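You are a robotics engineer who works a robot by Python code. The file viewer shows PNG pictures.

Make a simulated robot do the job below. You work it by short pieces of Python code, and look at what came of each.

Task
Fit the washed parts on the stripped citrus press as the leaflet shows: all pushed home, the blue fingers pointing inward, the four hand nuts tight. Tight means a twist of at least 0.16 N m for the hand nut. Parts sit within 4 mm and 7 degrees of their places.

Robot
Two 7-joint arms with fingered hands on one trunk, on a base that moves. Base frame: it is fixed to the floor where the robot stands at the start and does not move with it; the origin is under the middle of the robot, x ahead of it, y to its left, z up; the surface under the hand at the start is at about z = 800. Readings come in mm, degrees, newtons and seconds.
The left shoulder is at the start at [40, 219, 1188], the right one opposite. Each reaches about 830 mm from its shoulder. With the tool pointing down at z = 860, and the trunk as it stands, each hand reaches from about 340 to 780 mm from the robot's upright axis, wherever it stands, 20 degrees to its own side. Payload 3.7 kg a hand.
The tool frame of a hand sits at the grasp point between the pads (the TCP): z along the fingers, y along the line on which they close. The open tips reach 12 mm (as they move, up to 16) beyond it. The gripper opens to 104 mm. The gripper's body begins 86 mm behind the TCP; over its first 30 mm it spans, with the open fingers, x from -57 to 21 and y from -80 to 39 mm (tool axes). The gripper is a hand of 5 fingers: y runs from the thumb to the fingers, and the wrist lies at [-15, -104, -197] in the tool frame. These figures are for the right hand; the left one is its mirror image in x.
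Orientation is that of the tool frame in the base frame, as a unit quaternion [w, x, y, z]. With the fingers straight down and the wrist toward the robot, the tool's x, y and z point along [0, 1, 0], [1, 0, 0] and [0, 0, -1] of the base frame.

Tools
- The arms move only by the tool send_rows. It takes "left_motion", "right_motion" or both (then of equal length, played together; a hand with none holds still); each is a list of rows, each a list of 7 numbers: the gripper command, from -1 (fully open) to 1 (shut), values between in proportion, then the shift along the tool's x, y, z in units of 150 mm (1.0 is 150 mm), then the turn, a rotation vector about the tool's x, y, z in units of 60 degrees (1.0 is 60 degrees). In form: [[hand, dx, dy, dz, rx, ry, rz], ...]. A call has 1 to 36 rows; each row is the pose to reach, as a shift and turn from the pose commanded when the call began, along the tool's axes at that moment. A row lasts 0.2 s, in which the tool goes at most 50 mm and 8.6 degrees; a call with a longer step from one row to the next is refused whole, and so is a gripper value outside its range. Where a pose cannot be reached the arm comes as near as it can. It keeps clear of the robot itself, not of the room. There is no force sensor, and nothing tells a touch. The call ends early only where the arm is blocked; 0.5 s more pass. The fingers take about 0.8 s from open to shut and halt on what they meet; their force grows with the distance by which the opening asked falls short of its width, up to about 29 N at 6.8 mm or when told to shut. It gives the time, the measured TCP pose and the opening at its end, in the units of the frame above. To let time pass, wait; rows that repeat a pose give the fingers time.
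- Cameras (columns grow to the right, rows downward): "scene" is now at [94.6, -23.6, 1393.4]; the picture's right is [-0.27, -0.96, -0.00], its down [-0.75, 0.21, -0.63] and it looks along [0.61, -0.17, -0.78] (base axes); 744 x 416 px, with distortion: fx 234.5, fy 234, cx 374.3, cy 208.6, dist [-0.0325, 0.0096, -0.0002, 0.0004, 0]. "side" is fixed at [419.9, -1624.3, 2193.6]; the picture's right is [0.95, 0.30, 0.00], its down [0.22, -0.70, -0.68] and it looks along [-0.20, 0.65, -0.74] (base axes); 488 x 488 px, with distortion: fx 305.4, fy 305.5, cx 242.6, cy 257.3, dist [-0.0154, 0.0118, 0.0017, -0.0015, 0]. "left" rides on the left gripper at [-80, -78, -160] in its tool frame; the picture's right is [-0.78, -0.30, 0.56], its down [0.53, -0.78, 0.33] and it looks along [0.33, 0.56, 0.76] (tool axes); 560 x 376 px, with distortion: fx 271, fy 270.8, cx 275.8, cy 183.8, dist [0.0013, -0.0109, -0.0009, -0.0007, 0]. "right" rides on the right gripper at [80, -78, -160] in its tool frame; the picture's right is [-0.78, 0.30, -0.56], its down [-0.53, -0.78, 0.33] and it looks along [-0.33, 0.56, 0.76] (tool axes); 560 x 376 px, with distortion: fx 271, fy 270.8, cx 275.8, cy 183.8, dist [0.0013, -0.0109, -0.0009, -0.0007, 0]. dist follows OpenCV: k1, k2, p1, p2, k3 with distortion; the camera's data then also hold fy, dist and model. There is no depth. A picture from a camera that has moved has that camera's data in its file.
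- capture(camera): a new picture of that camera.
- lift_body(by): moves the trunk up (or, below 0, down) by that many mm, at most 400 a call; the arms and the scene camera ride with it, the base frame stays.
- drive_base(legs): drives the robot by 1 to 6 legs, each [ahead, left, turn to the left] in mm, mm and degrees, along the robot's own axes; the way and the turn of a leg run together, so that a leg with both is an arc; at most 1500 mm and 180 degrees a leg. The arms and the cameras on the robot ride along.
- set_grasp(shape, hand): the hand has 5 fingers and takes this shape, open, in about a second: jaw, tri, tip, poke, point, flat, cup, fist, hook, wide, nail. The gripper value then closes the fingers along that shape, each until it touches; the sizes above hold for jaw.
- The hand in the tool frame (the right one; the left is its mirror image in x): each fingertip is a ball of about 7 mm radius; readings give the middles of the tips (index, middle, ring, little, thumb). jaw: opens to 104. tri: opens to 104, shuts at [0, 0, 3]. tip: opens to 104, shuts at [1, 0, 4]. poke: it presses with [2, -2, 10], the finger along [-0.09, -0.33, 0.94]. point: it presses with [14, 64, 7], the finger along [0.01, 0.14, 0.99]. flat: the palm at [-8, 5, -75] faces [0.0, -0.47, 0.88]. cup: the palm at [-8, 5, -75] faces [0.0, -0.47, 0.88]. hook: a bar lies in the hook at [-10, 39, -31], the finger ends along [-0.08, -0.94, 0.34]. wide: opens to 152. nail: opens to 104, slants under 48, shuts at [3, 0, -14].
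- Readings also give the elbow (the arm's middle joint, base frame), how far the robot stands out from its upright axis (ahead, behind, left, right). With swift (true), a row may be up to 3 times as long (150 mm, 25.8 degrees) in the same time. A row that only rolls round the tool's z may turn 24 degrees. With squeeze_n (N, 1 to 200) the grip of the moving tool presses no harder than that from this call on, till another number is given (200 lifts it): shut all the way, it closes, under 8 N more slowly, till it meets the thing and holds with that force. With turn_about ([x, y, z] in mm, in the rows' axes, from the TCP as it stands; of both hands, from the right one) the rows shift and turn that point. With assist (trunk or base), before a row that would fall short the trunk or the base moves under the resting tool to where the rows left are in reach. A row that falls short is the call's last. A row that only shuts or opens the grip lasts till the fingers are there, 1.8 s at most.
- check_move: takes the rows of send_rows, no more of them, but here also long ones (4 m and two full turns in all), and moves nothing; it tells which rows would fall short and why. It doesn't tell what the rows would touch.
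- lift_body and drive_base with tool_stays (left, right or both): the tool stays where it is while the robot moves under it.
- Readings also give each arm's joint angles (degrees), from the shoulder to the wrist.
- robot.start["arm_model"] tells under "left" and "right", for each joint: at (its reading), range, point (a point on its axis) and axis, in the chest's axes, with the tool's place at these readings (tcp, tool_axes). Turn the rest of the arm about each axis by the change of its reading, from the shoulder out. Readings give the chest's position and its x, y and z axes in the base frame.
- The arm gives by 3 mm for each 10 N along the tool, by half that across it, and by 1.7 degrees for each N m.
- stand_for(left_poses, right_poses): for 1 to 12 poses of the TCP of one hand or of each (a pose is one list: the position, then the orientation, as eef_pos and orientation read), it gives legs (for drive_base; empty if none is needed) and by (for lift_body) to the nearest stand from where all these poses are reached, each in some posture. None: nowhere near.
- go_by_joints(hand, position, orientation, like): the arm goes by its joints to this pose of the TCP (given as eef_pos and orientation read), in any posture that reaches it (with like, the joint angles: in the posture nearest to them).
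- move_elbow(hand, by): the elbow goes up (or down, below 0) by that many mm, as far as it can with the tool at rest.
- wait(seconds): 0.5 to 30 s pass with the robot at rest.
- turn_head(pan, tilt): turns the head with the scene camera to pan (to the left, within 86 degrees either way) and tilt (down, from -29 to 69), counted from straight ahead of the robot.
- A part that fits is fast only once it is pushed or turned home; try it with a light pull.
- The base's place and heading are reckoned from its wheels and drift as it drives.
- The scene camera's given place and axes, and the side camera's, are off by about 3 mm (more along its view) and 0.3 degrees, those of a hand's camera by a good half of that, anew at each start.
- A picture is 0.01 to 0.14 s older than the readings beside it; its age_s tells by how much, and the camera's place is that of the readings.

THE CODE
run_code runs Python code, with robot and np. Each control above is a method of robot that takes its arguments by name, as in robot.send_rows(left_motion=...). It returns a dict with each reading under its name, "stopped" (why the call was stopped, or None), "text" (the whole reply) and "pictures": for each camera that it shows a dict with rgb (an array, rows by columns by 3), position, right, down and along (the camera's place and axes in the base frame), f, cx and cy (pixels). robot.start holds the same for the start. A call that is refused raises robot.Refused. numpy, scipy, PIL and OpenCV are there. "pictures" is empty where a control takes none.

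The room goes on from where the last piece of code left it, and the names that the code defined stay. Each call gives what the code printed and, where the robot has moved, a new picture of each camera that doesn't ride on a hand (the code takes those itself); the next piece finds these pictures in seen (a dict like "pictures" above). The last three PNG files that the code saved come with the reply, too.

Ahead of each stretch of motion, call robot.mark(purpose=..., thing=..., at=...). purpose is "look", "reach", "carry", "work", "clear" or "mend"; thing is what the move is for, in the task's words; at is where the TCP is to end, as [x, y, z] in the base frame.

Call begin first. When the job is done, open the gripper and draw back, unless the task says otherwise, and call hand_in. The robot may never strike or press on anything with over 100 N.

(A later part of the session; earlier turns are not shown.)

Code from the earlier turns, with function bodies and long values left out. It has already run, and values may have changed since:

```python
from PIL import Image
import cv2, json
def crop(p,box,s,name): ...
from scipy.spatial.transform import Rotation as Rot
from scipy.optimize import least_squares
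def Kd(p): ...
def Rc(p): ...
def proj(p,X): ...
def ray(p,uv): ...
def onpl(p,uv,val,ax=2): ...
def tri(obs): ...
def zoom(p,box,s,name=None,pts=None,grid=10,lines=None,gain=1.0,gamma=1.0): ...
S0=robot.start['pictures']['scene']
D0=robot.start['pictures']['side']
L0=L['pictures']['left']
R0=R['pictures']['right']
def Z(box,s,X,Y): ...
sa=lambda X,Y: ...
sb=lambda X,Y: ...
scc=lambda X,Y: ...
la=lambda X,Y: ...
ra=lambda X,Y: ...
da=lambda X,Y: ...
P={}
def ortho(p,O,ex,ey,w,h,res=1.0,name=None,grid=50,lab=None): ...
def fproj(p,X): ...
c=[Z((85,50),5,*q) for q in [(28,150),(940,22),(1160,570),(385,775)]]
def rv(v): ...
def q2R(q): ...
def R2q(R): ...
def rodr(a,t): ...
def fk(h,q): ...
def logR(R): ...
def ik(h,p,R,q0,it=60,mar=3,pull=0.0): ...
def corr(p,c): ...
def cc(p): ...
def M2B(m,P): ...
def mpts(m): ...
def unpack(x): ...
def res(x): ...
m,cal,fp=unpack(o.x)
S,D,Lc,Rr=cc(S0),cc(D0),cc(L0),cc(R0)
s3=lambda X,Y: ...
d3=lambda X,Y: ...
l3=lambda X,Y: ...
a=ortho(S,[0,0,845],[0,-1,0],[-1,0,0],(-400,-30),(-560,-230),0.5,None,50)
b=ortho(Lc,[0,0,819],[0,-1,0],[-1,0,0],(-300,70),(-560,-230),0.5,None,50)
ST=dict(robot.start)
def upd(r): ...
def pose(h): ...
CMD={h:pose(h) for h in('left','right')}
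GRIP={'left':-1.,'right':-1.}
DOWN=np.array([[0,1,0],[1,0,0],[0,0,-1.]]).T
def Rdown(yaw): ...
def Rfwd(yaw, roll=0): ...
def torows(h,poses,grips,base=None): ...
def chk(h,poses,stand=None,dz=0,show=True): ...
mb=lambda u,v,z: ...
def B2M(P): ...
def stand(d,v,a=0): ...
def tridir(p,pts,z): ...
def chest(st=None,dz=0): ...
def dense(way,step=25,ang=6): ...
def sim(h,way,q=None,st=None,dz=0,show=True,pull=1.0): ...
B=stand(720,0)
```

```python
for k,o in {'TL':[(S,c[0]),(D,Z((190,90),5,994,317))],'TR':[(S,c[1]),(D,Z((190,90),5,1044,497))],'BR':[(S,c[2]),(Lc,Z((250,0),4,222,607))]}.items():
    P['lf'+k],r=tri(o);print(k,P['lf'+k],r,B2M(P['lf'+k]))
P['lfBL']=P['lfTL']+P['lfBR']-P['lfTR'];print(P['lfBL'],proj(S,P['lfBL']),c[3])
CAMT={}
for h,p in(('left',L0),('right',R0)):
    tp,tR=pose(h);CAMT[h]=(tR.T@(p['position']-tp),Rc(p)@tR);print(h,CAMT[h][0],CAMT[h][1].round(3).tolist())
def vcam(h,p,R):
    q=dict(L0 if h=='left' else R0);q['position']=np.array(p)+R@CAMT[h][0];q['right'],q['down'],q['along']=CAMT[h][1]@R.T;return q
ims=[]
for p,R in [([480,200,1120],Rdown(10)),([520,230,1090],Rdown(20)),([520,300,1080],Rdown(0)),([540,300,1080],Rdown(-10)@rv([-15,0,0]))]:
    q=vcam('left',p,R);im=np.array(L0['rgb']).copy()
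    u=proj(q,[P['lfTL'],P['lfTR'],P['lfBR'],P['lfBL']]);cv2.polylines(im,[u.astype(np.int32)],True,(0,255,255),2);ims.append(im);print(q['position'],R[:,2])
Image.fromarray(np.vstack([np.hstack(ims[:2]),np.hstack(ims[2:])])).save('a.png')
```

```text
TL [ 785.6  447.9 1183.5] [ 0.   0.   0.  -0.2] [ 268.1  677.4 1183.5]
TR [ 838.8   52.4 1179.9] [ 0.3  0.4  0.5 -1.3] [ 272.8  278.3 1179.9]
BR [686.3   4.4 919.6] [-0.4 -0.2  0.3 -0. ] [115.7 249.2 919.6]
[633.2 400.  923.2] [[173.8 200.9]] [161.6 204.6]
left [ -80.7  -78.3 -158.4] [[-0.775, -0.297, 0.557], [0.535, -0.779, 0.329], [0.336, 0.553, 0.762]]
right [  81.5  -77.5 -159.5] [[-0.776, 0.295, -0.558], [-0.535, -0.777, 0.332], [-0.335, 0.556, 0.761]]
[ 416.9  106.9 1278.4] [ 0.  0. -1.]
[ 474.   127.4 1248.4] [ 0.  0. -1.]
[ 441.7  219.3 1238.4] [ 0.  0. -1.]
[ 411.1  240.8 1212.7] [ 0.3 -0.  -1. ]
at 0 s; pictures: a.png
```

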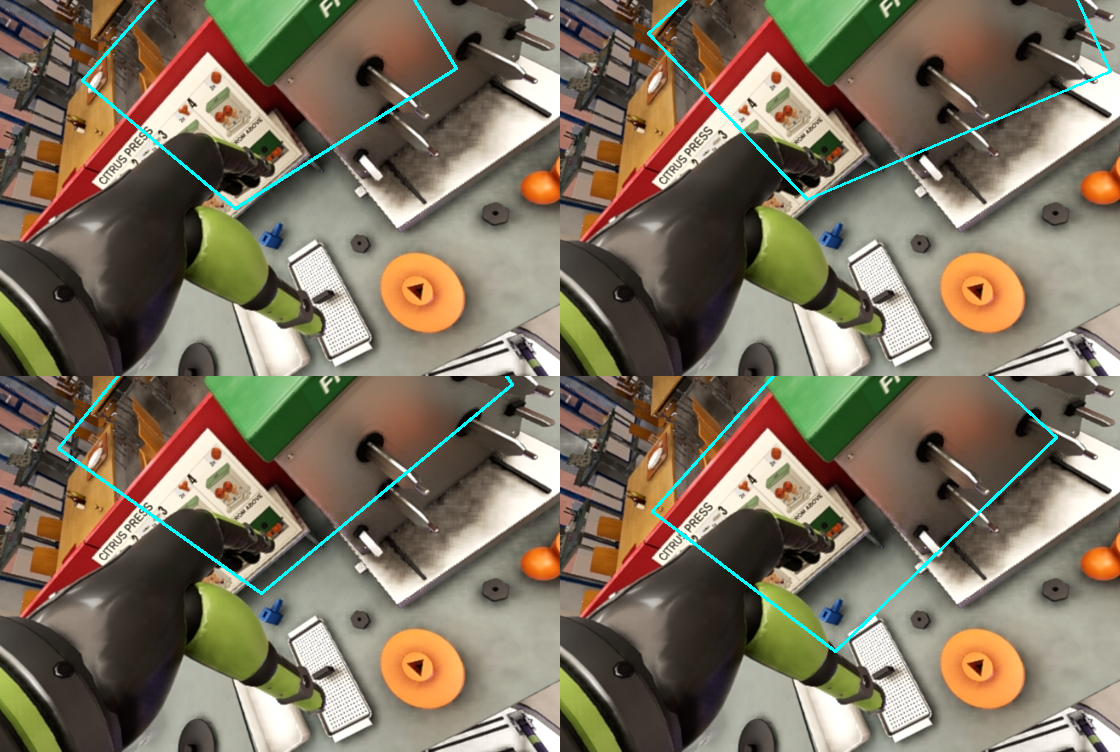

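```python
def gw(w,full=104): return float(np.clip(1-2*w/full,-1,1))
def plan(h,way,v=42,w=7.5,blend=40,start=None,ease=(True,True),g0=None):
    # way: (p,R[,dict(g=,v=,b=)]); returns poses, grips
    p0,R0_=start or CMD[h];g=GRIP[h] if g0 is None else g0
    N=[(np.array(p0,float),R0_,g,v,0,w)]
    for x in way:
        o=x[2] if len(x)>2 else {};g=o.get('g',g);N.append((np.array(x[0],float),x[1],g,o.get('v',v),o.get('b',blend),o.get('w',w)))
    def mix(a,b,t): return (a[0]+(b[0]-a[0])*t,a[1]@Rot.from_rotvec(Rot.from_matrix(a[1].T@b[1]).as_rotvec()*t).as_matrix(),a[2]+(b[2]-a[2])*t)
    ln=lambda a,b:max(np.linalg.norm(b[0]-a[0]),np.degrees(np.linalg.norm(logR(a[1].T@b[1])))*4,1e-6)
    S_=[(N[0][:3],N[1][3],N[1][5])];t0=0
    for i in range(len(N)-1):
        a,b=N[i],N[i+1];f=0 if i==len(N)-2 else min(b[4]/ln(a,b),0.5)
        for t in np.linspace(t0,1-f,25)[1:]: S_.append((mix(a,b,t),b[3],b[5]))
        t0=0
        if f>0:
            c_=N[i+2];t0=min(b[4]/ln(b,c_),0.5);A=mix(a,b,1-f);C=mix(b,c_,t0)
            for t in np.linspace(0,1,17)[1:]: S_.append((mix(mix(A,b,t),mix(b,C,t),t),b[3]+(c_[3]-b[3])*t,b[5]+(c_[5]-b[5])*t))
    cost=[0]
    for (a,_,_),(b,vv,ww) in zip(S_[:-1],S_[1:]):
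        r_=np.degrees(logR(a[1].T@b[1]));dp=np.linalg.norm(b[0]-a[0])
        cost.append(cost[-1]+max(dp/vv,np.linalg.norm(r_)/ww,1e-6))
    T=cost[-1];head=[0.5] if ease[0] else [];tail=[0.7,0.35] if ease[1] else []
    n=int(np.ceil(T-sum(head)-sum(tail)-1e-6))
    st=np.array(head+[1]*max(n,0)+tail) if (T>0.6) else np.array([1.,0.6] if T>0.15 else [1.])
    ts=np.cumsum(st)/st.sum()*T;poses=[];gr=[]
    for t in ts:
        i=min(max(np.searchsorted(cost,t),1),len(cost)-1);x=mix(S_[i-1][0],S_[i][0],np.clip((t-cost[i-1])/(cost[i]-cost[i-1]),0,1));poses.append(x[:2]);gr.append(x[2])
    return poses,gr
def rep(h):
    p,R=pose(h);cp_,cR=CMD[h]
    print(h,'t=%.1f'%ST['time'],'p',p,'dev(tool)',cR.T@(p-cp_),np.degrees(logR(cR.T@R)),'w',ST[h+'_width'],'q',np.array(ST[h+'_joint angles']).round(0),'elb',np.array(ST[h+'_elbow']).round(0),'chest z',ST['chest position'][2])
def send(pl,check=True,quiet=False,**kw):
    # pl: {hand:(poses,grips)}
    n=max(len(v[0]) for v in pl.values())
    pl={h:(list(P_)+[P_[-1]]*(n-len(P_)),list(G)+[G[-1]]*(n-len(G))) for h,(P_,G) in pl.items()}
    k=int(np.ceil(n/36));cuts=np.linspace(0,n,k+1).round().astype(int)
    for a,b in zip(cuts[:-1],cuts[1:]):
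        args={h+'_motion':torows(h,P_[a:b],G[a:b]) for h,(P_,G) in pl.items()}
        if check:
            t=robot.check_move(**args)['text']
            if 'every row is in reach' not in t: print('NOT SENT:',t);return False
        r=upd(robot.send_rows(**args,**kw))
        for h,(P_,G) in pl.items(): CMD[h]=P_[b-1];GRIP[h]=G[b-1]
        if r['stopped']:
            print('STOPPED',r['stopped']);print(r['text'])
            for h in pl: rep(h)
            return False
    if not quiet:
        for h in pl: rep(h)
    return True
def go(h,way,sq=None,check=True,quiet=False,**kw):
    return send({h:plan(h,way,**kw)},check=check,quiet=quiet,**({'squeeze_n':sq} if sq else {}))
def grip(h,g,sq=None,n=1):
    ok=send({h:([CMD[h]]*n,[g]*n)},check=False,**({'squeeze_n':sq} if sq else {}));print('  tips',ST[h+'_fingertips']);return ok
def cap(name,n=3):
    ps=[robot.capture(camera=name)['pictures'][name] for i in range(n)]
    p=dict(ps[-1]);p['rgb']=np.mean([q['rgb'].astype(float) for q in ps],0).round().astype(np.uint8);p['name']=name
    if name in CMD: p['tool']=pose(name)
    return p
def mark(purpose,thing,at): robot.mark(purpose=purpose,thing=thing,at=[float(a) for a in at])
mark('look','leaflet, on the way to the juice tray',[560,225,1070])
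go('left',[([560,225,1070],Rdown(10)@rv([-15,0,0]),dict(g=gw(70)))])
L1=cap('left',5)
Image.fromarray(L1['rgb']).resize((1120,752),Image.BICUBIC).save('a.png')
ex=P['lfTR']-P['lfTL'];ex/=np.linalg.norm(ex);ey=P['lfBR']-P['lfTR'];ey-=ex*(ex@ey);ey/=np.linalg.norm(ey)
ortho(cc(L1),P['lfTL'],ex,ey,(-10,410),(-10,320),0.28,'b.png',0)
```

```text
left t=2.9 p [ 560.5  224.3 1070.4] dev(tool) [-0.8  0.5 -0.3] [0.3 0.  0.1] w 68.7 q [ 106.   52. -102.  113.   49.  -72.   79.] elb [ 243.  458. 1245.] chest z 1188.4
at 3 s; pictures: scene, side, a.png, b.png
```

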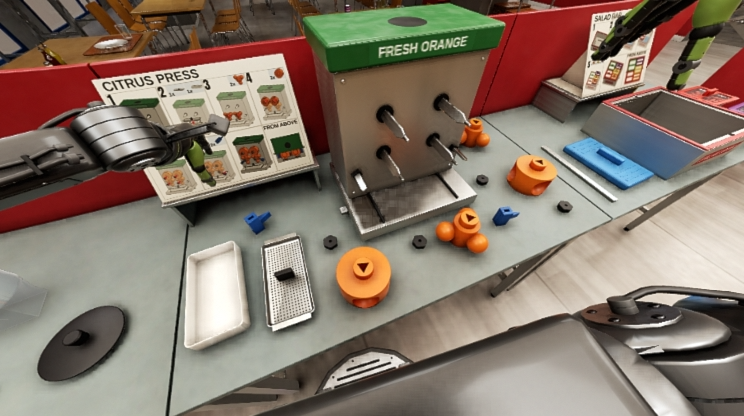

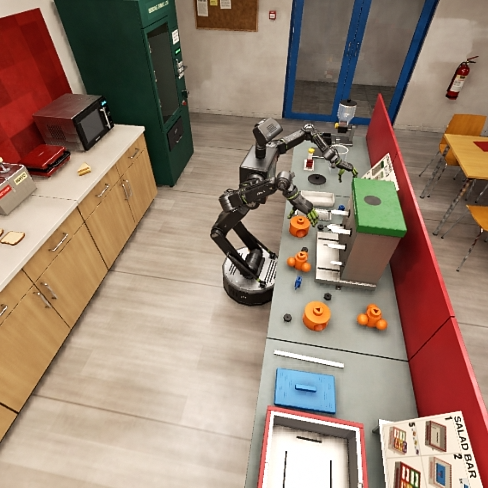

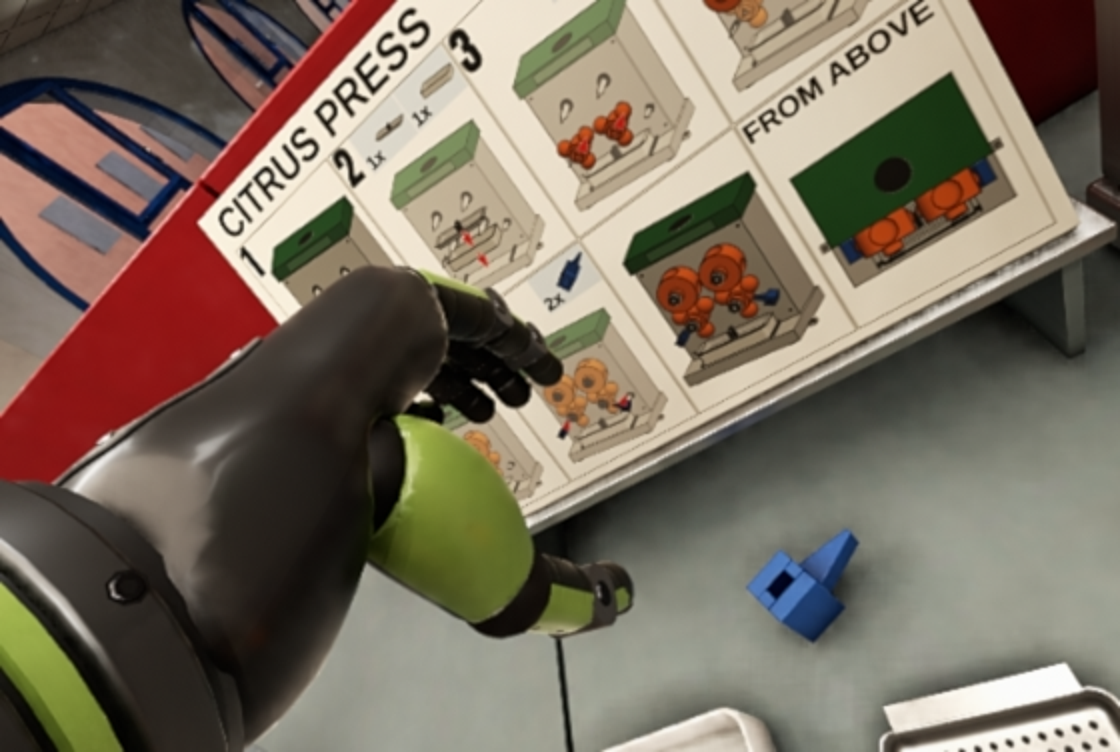

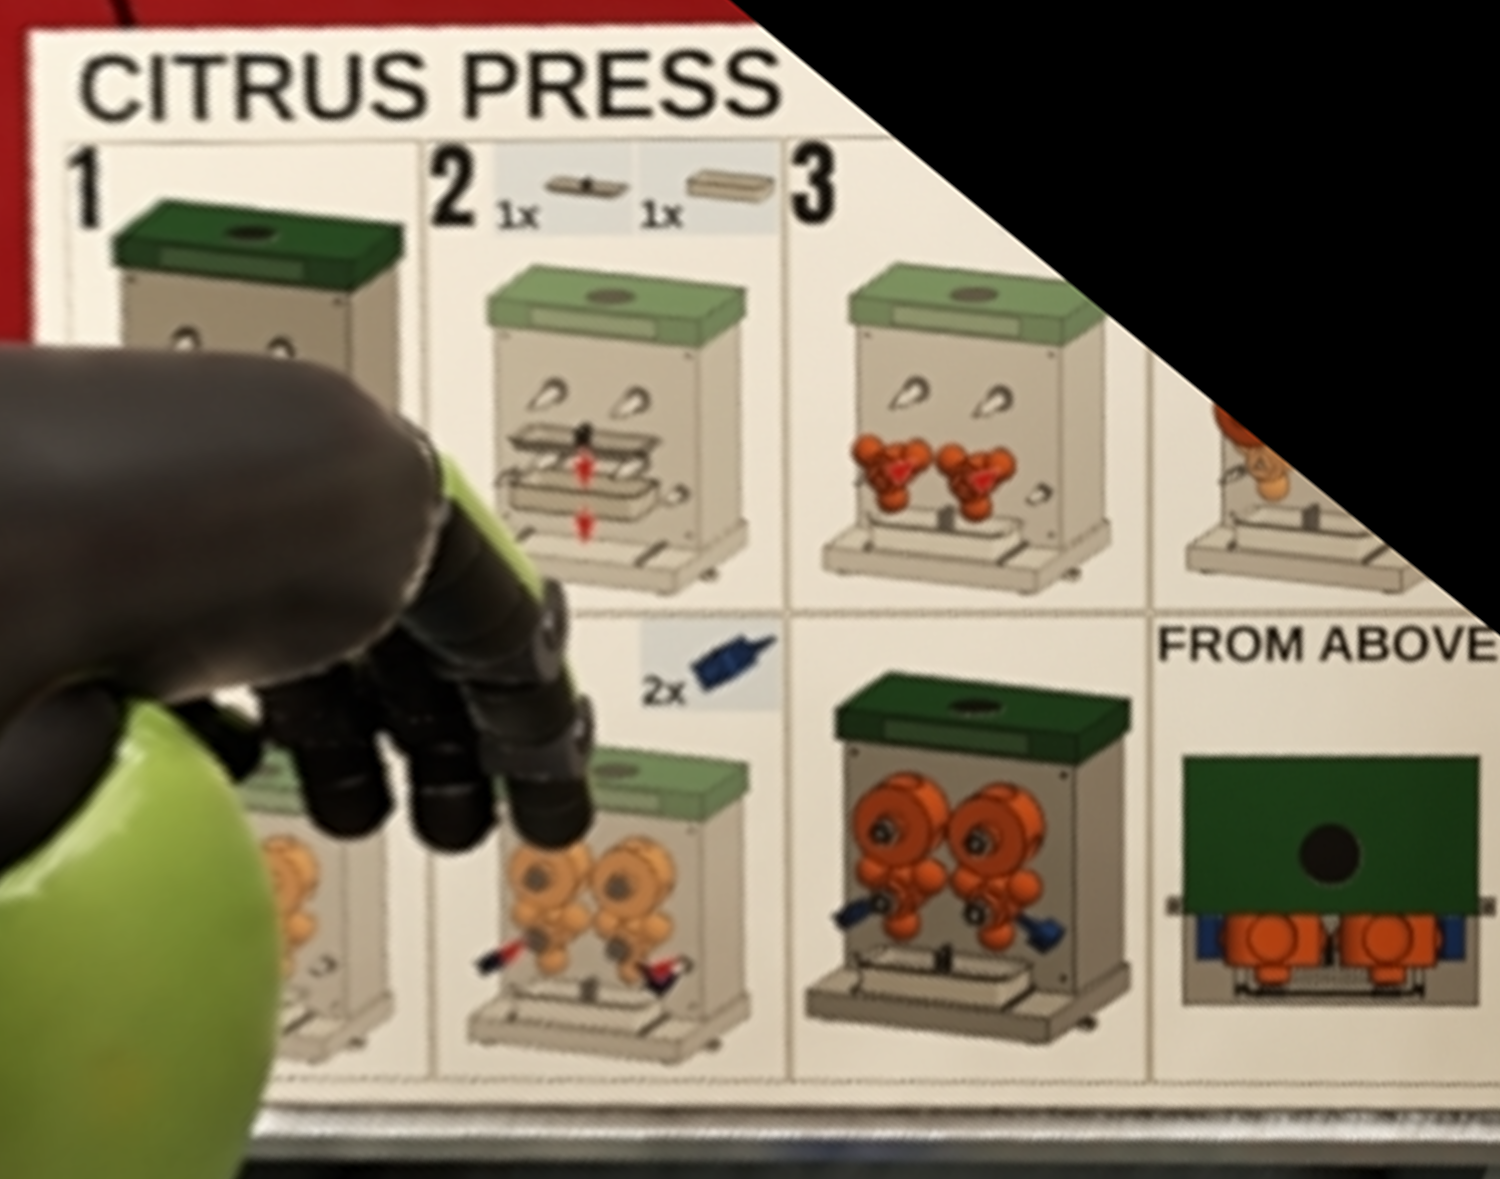

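```python
ortho(cc(L1),P['lfTL'],ex,ey,(310,415),(190,285),0.09,'a.png',10)
ortho(cc(L1),P['lfTL'],ex,ey,(205,315),(170,290),0.1,'b.png',0)
zoom(L1,(360,250,450,335),10,'c.png')
```

```text
at 3 s; pictures: a.png, b.png, c.png
```

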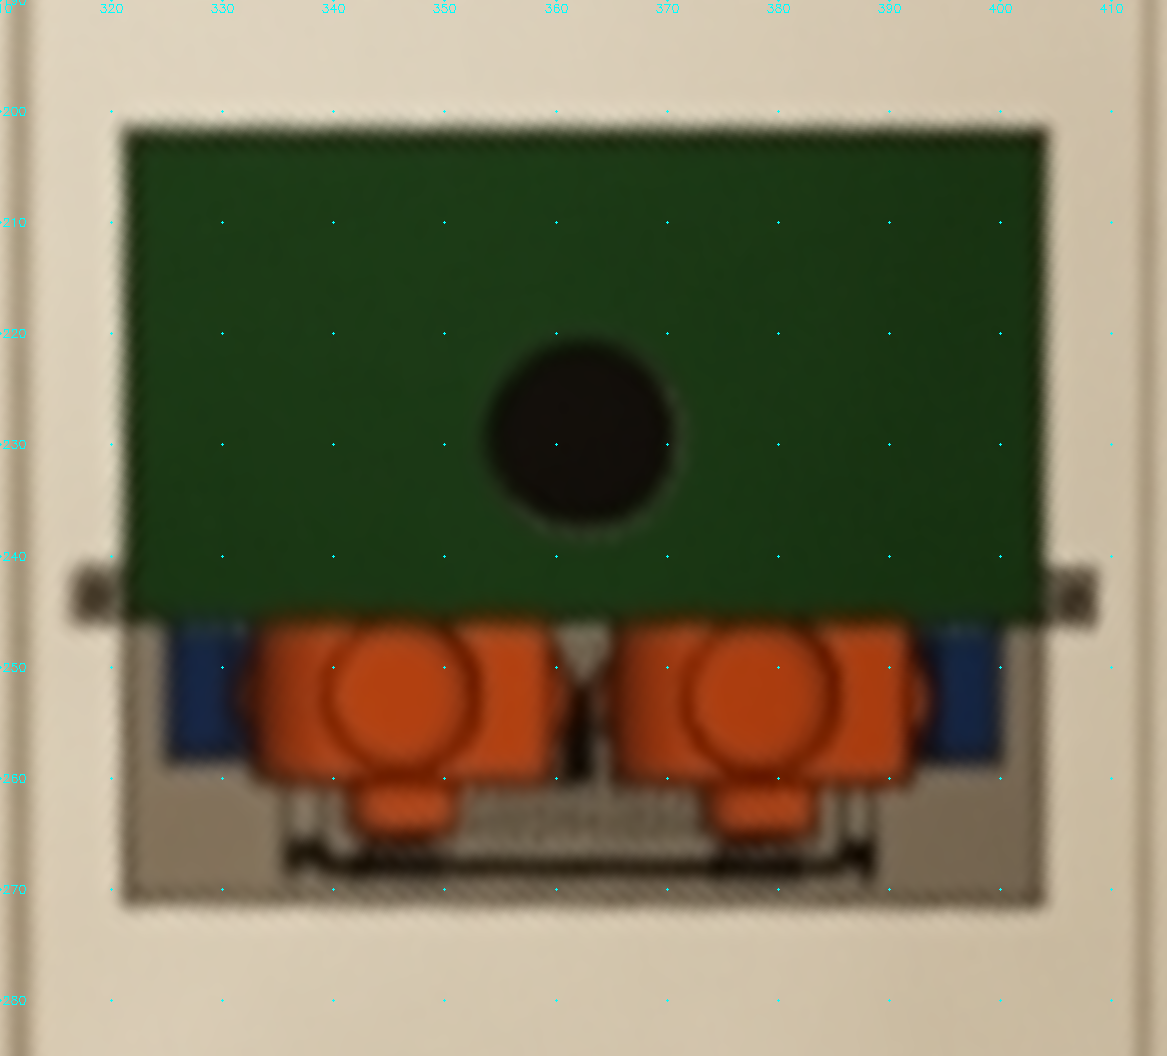

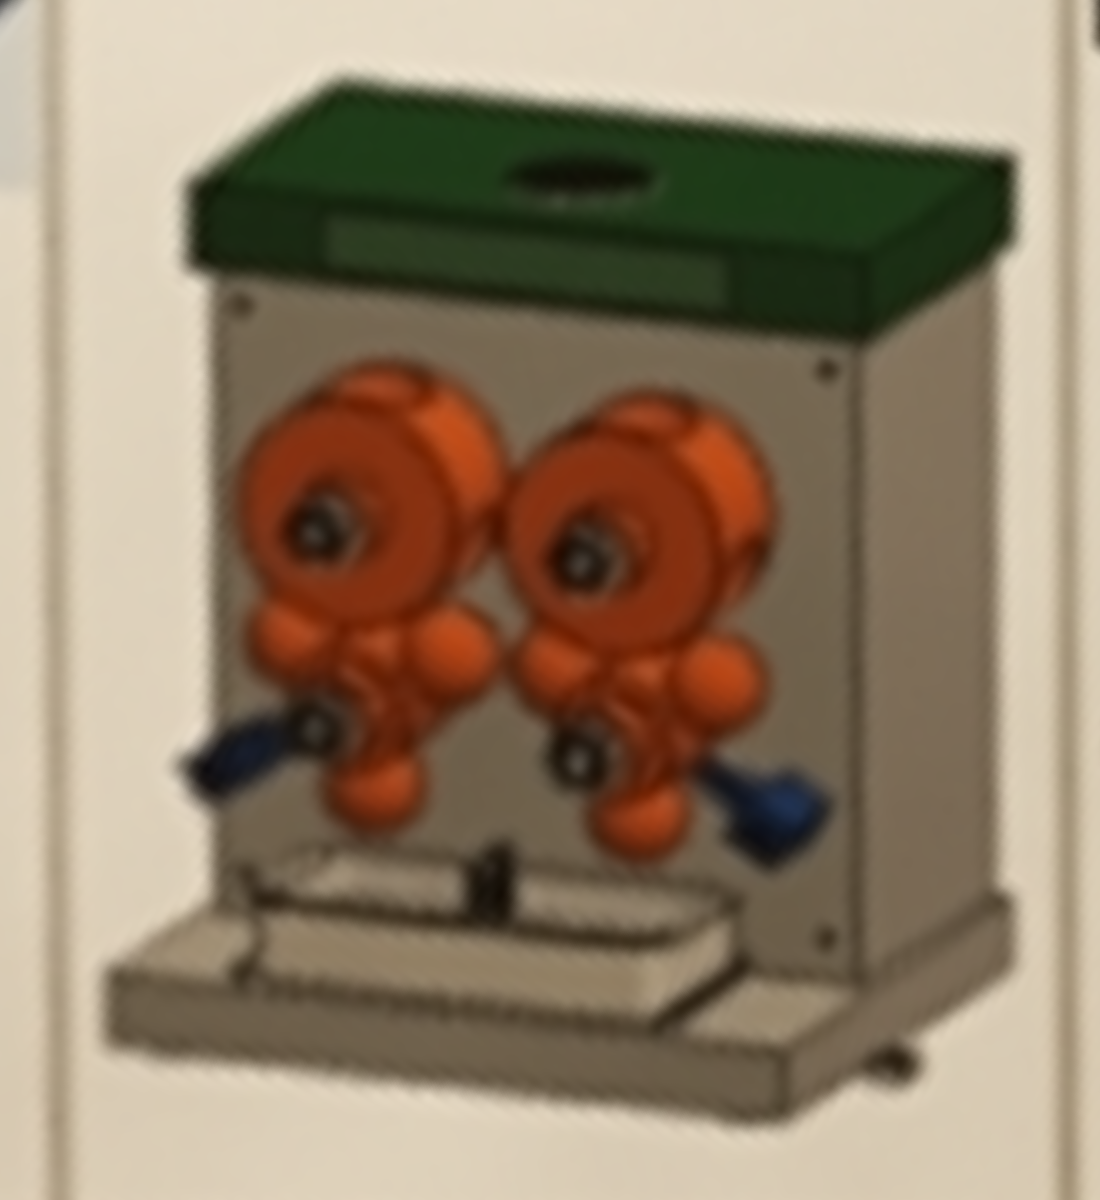

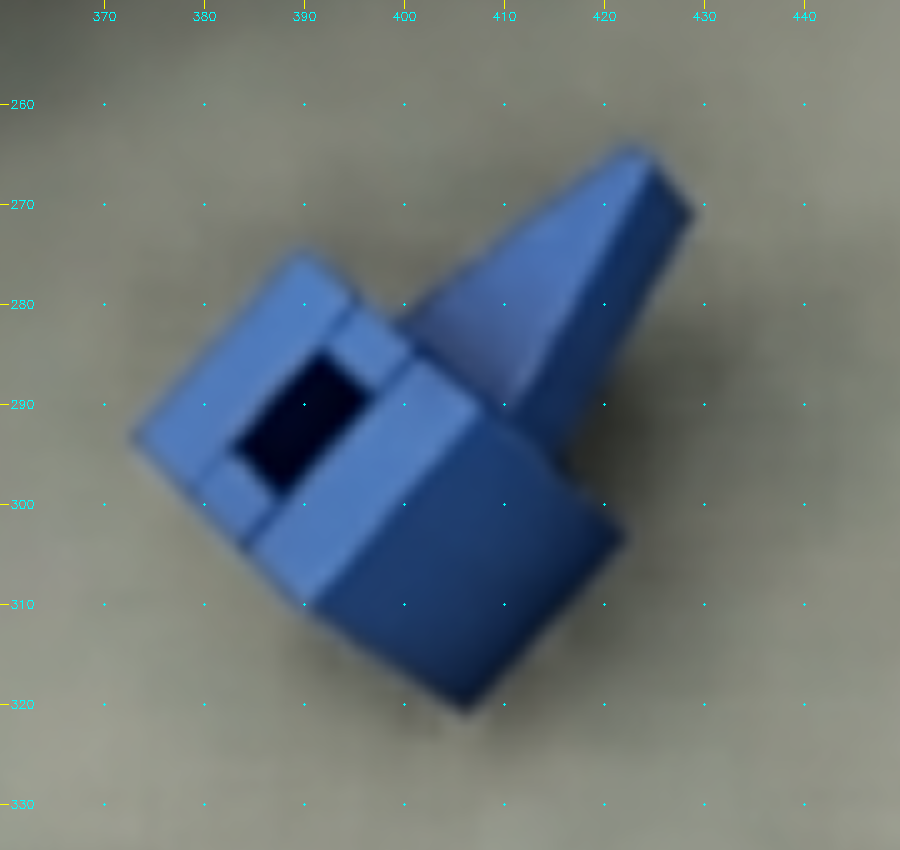

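```python
Rt=Rdown(-80.3);pt=np.array([376.2,362.9,826.])
mark('reach','juice tray',pt)
go('left',[(pt+[0,0,85],Rt,dict(g=gw(46),b=45)),(pt,Rt,dict(v=25))])
L2=cap('left');S2=cap('scene')
Image.fromarray(L2['rgb']).resize((1120,752),Image.BICUBIC).save('a.png')
print(ST['left_fingertips'])
```

```text
left t=7.4 p [374.6 364.8 826.8] dev(tool) [-1.3 -2.1 -0.8] [ 0.  -0.1 -0.1] w 46.1 q [  88.   78. -118.   94.  132.  -50.  -90.] elb [ 123.  525. 1172.] chest z 1185.0
[[-5.4, 30.4, 3.2], [10.9, 31.3, 3.5], [27.4, 31.1, -0.1], [42.5, 33.4, -12.4], [-0.1, -30.6, 2.9]]
at 7 s; pictures: scene, side, a.png
```

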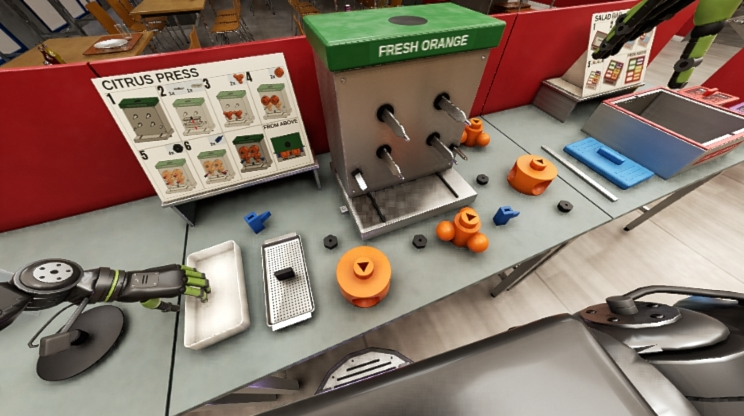

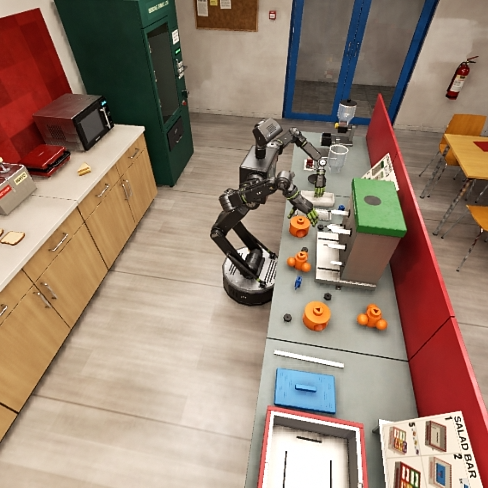

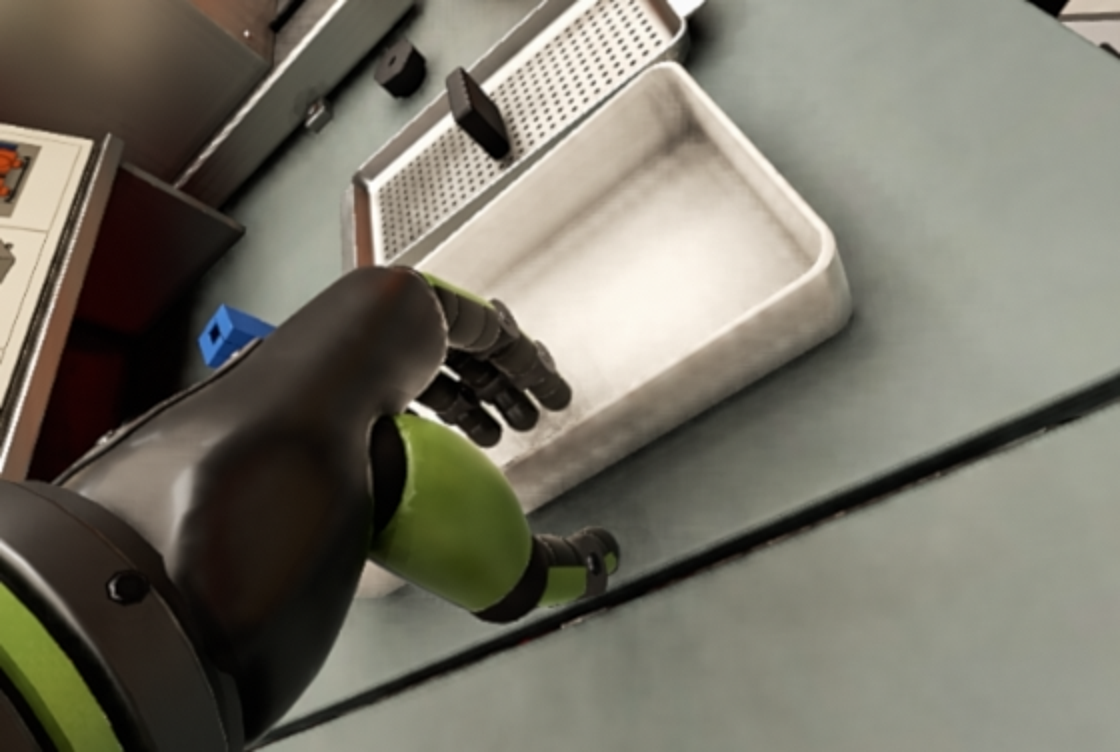

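```python
def rrect(L,W,r,z,n=6):
    pts=[]
    for (sx,sy),a0 in zip([(1,1),(-1,1),(-1,-1),(1,-1)],(0,90,180,270)):
        for a in np.radians(np.linspace(a0,a0+90,n)): pts.append([sx*(L/2-r)+r*np.cos(a),sy*(W/2-r)+r*np.sin(a),z])
    pts.append(pts[0]);return np.array(pts)
def xf(pts,p,R): return np.array(pts,float)@R.T+p
def subdiv(ln,step=4):
    out=[]
    for a,b in zip(ln[:-1],ln[1:]):
        n=max(1,int(np.ceil(np.linalg.norm(b-a)/step)));out+=[a+(b-a)*i/n for i in range(n)]
    return np.array(out+[ln[-1]])
trayL=lambda p,R,H=40:[subdiv(xf(rrect(240,120,10,H),p,R)),subdiv(xf(rrect(240,120,10,0),p,R))]
ln=trayL(np.array([392,306.2,805]),rv([0,0,9.7]))
zoom(cc(L2),(160,0,460,320),3,'a.png',lines=ln,grid=0)
grip('left',1)
mark('carry','juice tray',pt+[0,0,130])
go('left',[(pt+[0,0,130],Rt)],v=35)
L3=cap('left')
Image.fromarray(L3['rgb']).resize((1120,752),Image.BICUBIC).save('b.png')
```

```text
left t=9.5 p [374.5 365.  826.6] dev(tool) [-1.3 -2.4 -0.6] [ 0.  -0.1 -0.1] w 0.2 q [  88.   78. -118.   94.  132.  -50.  -90.] elb [ 123.  525. 1172.] chest z 1185.0
  tips [[-4.6, 4.5, 3.6], [10.5, 4.3, 4.1], [27.3, 2.8, -0.2], [43.0, 2.2, -11.9], [-1.4, -6.8, 3.4]]
left t=11.1 p [373.3 364.  956.2] dev(tool) [-2.7 -1.6 -0.2] [ 0.1 -0.1 -0.2] w 0.2 q [ 100.   85. -107.  102.  125.  -69.  -72.] elb [  87.  534. 1189.] chest z 1185.0
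at 11 s; pictures: scene, side, a.png, b.png
```

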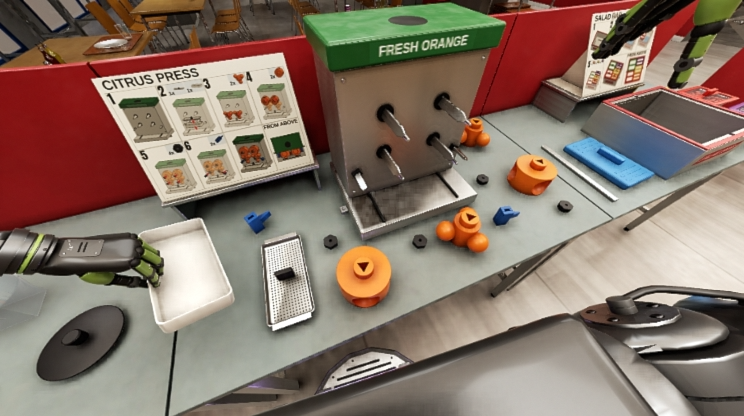

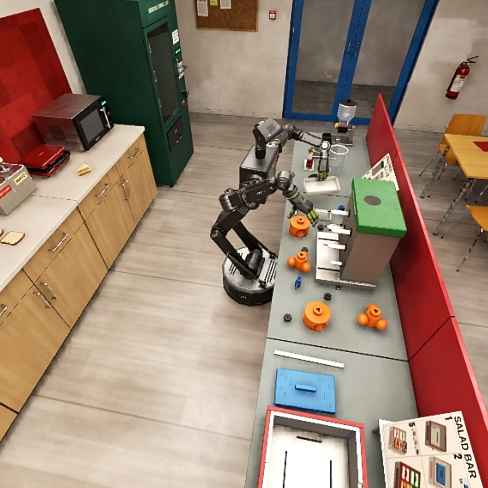

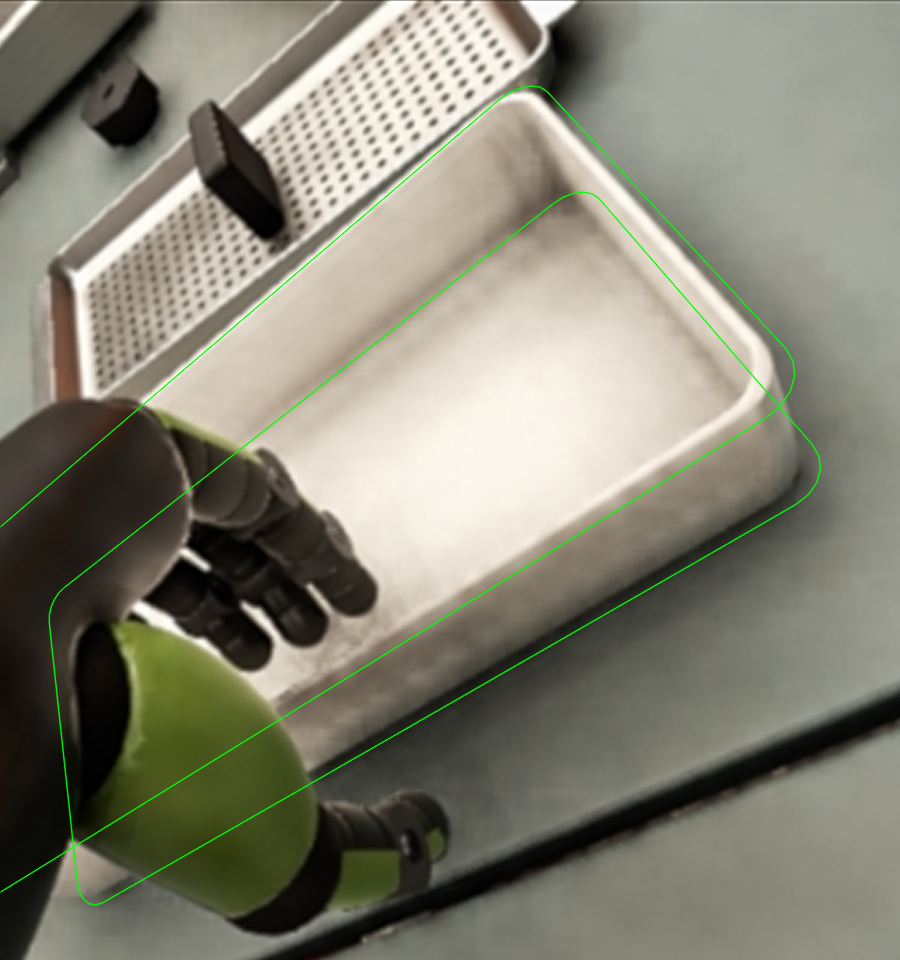

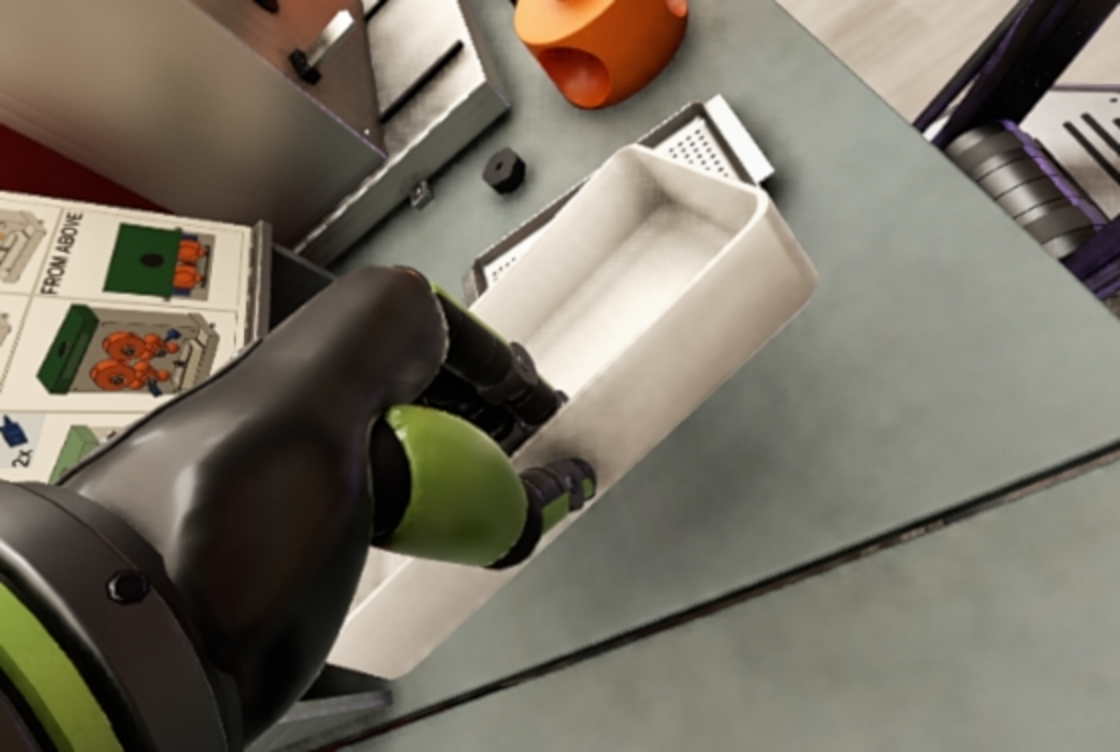

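```python
from scipy.ndimage import map_coordinates, gaussian_filter
def edgesearch(p,X,T,rad,chan=None,sign=0,minmag=6):
    u=fproj(p,X);u2=fproj(p,X+T*0.5);t=u2-u;t/=np.linalg.norm(t,axis=1)[:,None]+1e-9;n=np.stack([t[:,1],-t[:,0]],1)
    img=p['rgb'].astype(float);H,W=img.shape[:2]
    ch=[img[...,k] for k in range(3)] if chan is None else [chan(img)]
    s=np.arange(-rad-1,rad+1.01,0.25)
    G=0
    for c_ in ch:
        v=0
        for k in(-0.7,0,0.7):
            pp=u[:,None,:]+n[:,None,:]*s[None,:,None]+k*t[:,None,:]
            v=v+map_coordinates(c_,[pp[...,1],pp[...,0]],order=3,mode='nearest')/3
        g=(v[:,4:]-v[:,:-4]);G=G+(g**2 if sign==0 else np.maximum(g*sign,0)**2)
    G=np.sqrt(G/len(ch));ss=s[2:-2];i=np.argmax(G[:,1:-1]*np.exp(-0.5*(ss[1:-1]/(1.5*rad))**2),1)+1;ar=np.arange(len(i))
    for _ in range(3):
        i=np.clip(i+(G[ar,i+1]>G[ar,i]).astype(int)-(G[ar,i-1]>G[ar,i]).astype(int),1,len(ss)-2)
    a,b,c_=G[ar,i-1],G[ar,i],G[ar,i+1];off=ss[i]+0.25*np.clip(0.5*(a-c_)/(a-2*b+c_-1e-9),-1,1)
    e=u+n*off[:,None]
    ok=(b>minmag)&(i>1)&(i<len(ss)-2)&(u[:,0]>2)&(u[:,0]<W-3)&(u[:,1]>2)&(u[:,1]<H-3)
    if 'mask' in p: ok&=~p['mask'][np.clip(e[:,1].round().astype(int),0,H-1),np.clip(e[:,0].round().astype(int),0,W-1)]
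    return e,n,ok
def tang(ln):
    T=np.gradient(ln,axis=0);return T/(np.linalg.norm(T,axis=1)[:,None]+1e-9)
def efit(model,x0,rads=(5,3,2,1.5),prior=None,show=True,fs=0.4):
    # model(x)-> list of (picture, polyline[, dict(chan,sign,w,sel)])
    x=np.array(x0,float)
    for rad in rads:
        E=[]
        for it in model(x):
            o=it[2] if len(it)>2 else {}
            e,n,ok=edgesearch(it[0],it[1],tang(it[1]),rad,o.get('chan'),o.get('sign',0),o.get('min',6))
            if 'sel' in o: ok&=o['sel']
            E.append((e,n,ok,o.get('w',1)))
        def f(x):
            r=[w*((fproj(it[0],it[1])-e)*n).sum(1)[ok] for it,(e,n,ok,w) in zip(model(x),E)]
            if prior: r.append(np.array(prior(x))*0.4)
            return np.concatenate(r)
        o_=least_squares(f,x,loss='cauchy',f_scale=max(fs,rad/4),x_scale='jac',diff_step=None);x=o_.x
    if show: print('n',len(o_.fun),'median |res| %.2f'%np.median(np.abs(o_.fun)),'inl %.2f'%(np.abs(o_.fun)<0.7).mean())
    efit.last=o_
    return x
def pfit(model,x0,obs,prior=None):
    # obs: (picture, pixel, index of polyline in model(x)) ; distance of pixel to projected polyline
    def f(x):
        Ls=model(x);r=[]
        for p,uv,k in obs:
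            u=fproj(p,Ls[k])
            if len(u)==1: r+=list(u[0]-uv);continue
            a,b=u[:-1],u[1:];d=b-a;t=np.clip(((uv-a)*d).sum(1)/((d*d).sum(1)+1e-12),0,1);e=uv-(a+d*t[:,None]);j=np.argmin((e*e).sum(1))
            r.append(np.linalg.norm(e[j])*np.sign(d[j,0]*e[j,1]-d[j,1]*e[j,0]))
        if prior: r+=list(np.array(prior(x))*0.4)
        return np.array(r)
    o=least_squares(f,np.array(x0,float),loss='soft_l1',f_scale=0.7);print('res',o.fun.round(1));return o.x
S3=cap('scene');D3=cap('side')
zoom(L3,(150,60,420,350),4,'a.png',grid=20)
zoom(S3,(125,205,250,345),7,'b.png',gamma=1.8)
```

```text
at 11 s; pictures: a.png, b.png
```

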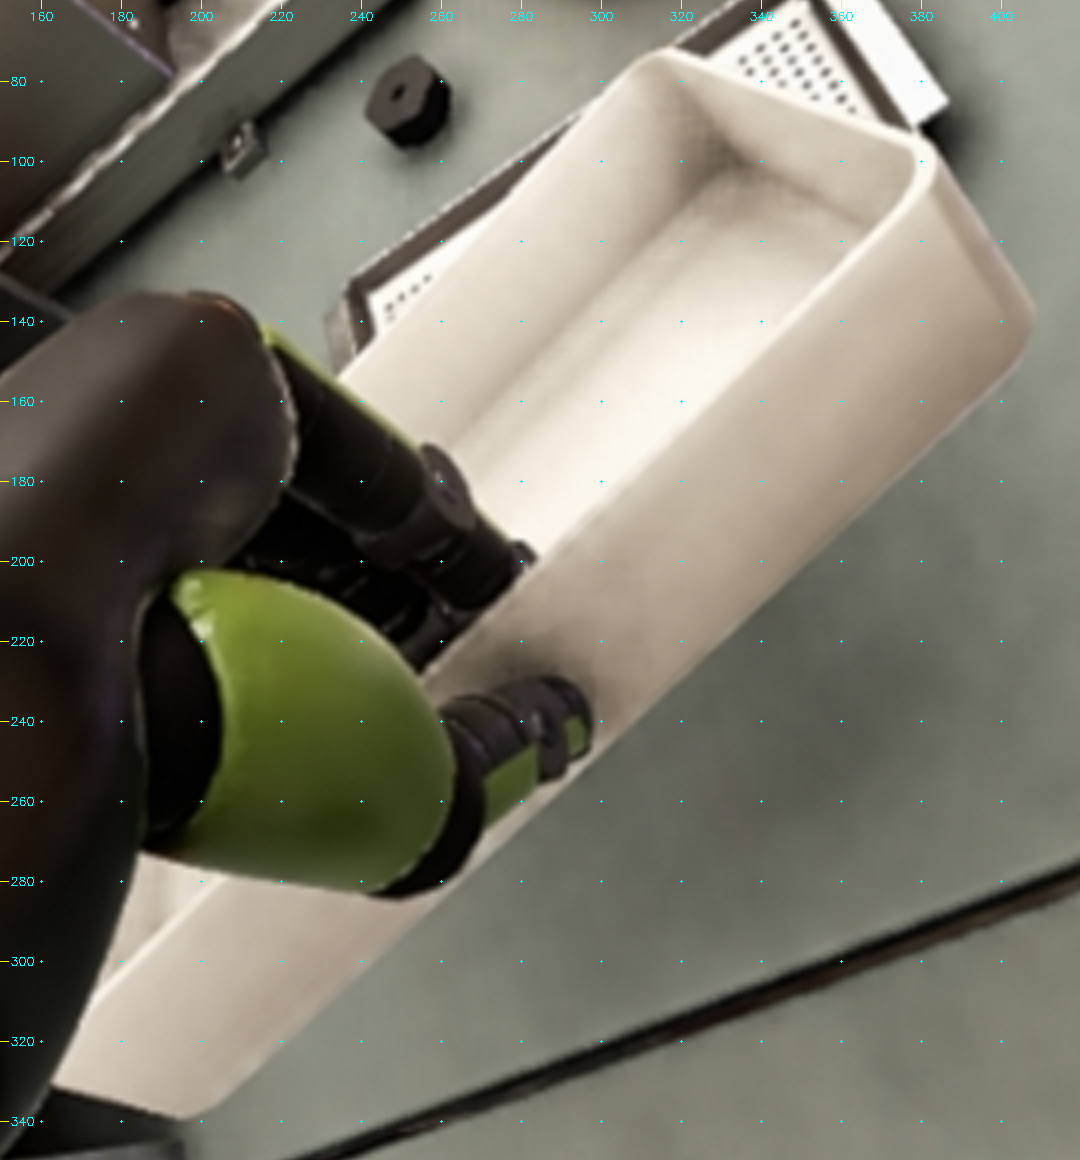

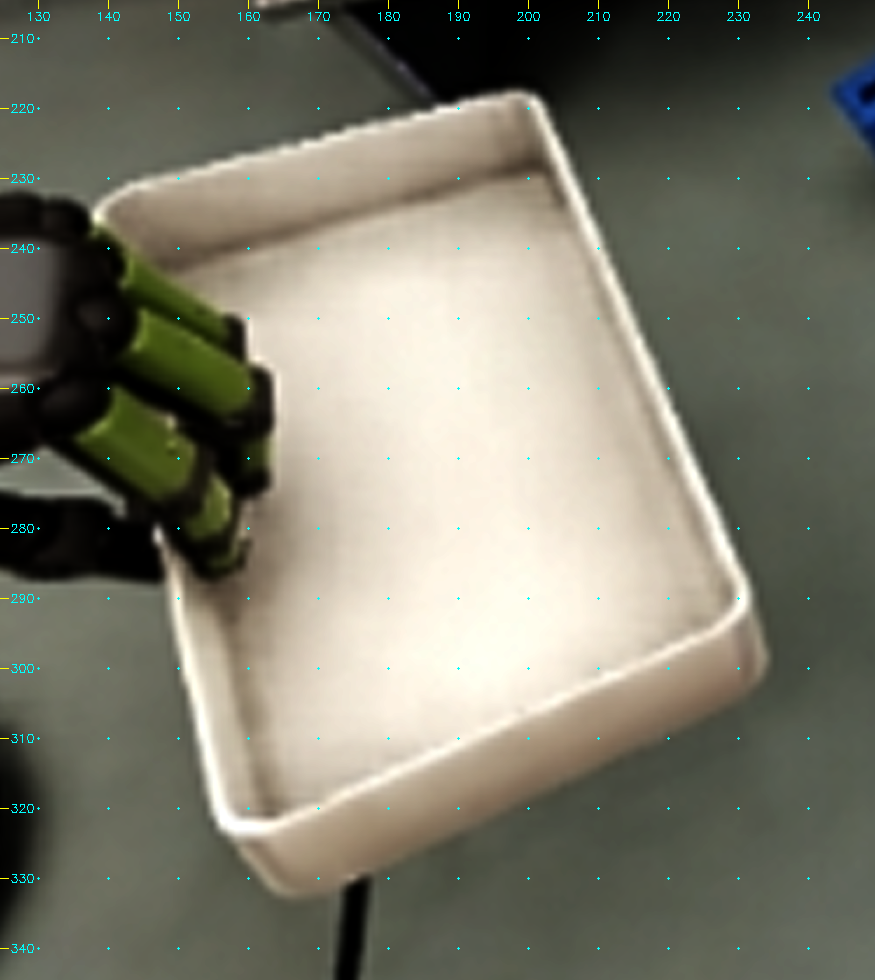

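```python
def traym(x):
    Ln,W,H,r,zc=x[:5]
    out=[]
    for p,R in((np.r_[x[5:7],zc],rv([0,0,x[7]])),(x[8:11],rv(x[11:14]))):
        out+=[xf(rrect(Ln,W,r,H),p,R),xf(rrect(Ln,W,r,0),p,R)]
    return out
l2,l3_,s0,s3_=cc(L2),cc(L3),cc(S0),cc(S3)
obs=[(l2,Z((160,0),3,*q),0) for q in[(200,355),(450,145),(520,90),(600,163),(740,312),(775,360),(700,440),(500,570),(300,700)]]
obs+=[(l2,Z((160,0),3,*q),1) for q in[(799,455),(750,508),(550,625),(330,765)]]
obs+=[(s0,Z((175,230),8,*q),0) for q in[(200,168),(400,97),(88,300),(76,700),(70,900),(485,200),(533,650),(300,860)]]
obs+=[(s0,Z((175,230),8,*q),1) for q in[(535,280),(578,620),(350,885),(500,817)]]
obs+=[(l3_,Z((150,60),4,*q),2) for q in[(350,362),(520,180),(600,95),(660,48),(750,76),(880,122),(935,160),(850,275),(600,505),(440,665),(130,968)]]
obs+=[(l3_,Z((150,60),4,*q),3) for q in[(1035,320),(950,428),(700,660),(400,940),(250,1075),(190,1117)]]
obs+=[(s3_,Z((125,205),7,*q),2) for q in[(200,165),(450,103),(575,170),(720,520),(180,665),(205,775),(400,772),(650,665)]]
obs+=[(s3_,Z((125,205),7,*q),3) for q in[(400,860),(700,722)]]
x=pfit(traym,[236,116,40,10,805,392,304,9.7,392,310,915,25,0,12],obs);print(x)
TR=x[:4];ZC=x[4]
tp,tR=L3['tool'];Tray_h=(tR.T@(x[8:11]-tp),tR.T@rv(x[11:14]));print(Tray_h[0],Tray_h[1].round(3).tolist())
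ls=[subdiv(l) for l in traym(x)]
a=zoom(l3_,(150,60,420,350),2,None,grid=0,lines=ls[2:]);b=zoom(l2,(160,20,430,310),2,None,grid=0,lines=ls[:2])
Image.fromarray(np.hstack([a,b])).save('a.png')
```

```text
res [-0.7 -2.8  0.6  0.  -0.4  1.4 -0.2  0.2  0.7 -0.5 -2.1 -2.7 -0.2  0.2  0.2  0.1  0.5  0.8  0.9 -0.1  0.9  0.  -0.7 -0.8 -0.9  0.2  0.3  0.2 -0.1 -0.5  0.1
  0.   0.8 -1.4 -0.6 -0.2 -0.6 -0.1  0.5  1.5  1.  -0.3  0.2  0.   0.6  0.3  0.7  0.3  0.2  0.7  0.6  0.9]
[237.4 118.   39.8  12.4 806.6 392.8 306.4  10.5 400.7 321.  918.4  17.7   2.6  23.3]
[19.7 47.2 37.6] [[0.972, -0.228, 0.053], [-0.233, -0.926, 0.298], [-0.019, -0.302, -0.953]]
at 11 s; pictures: a.png
```

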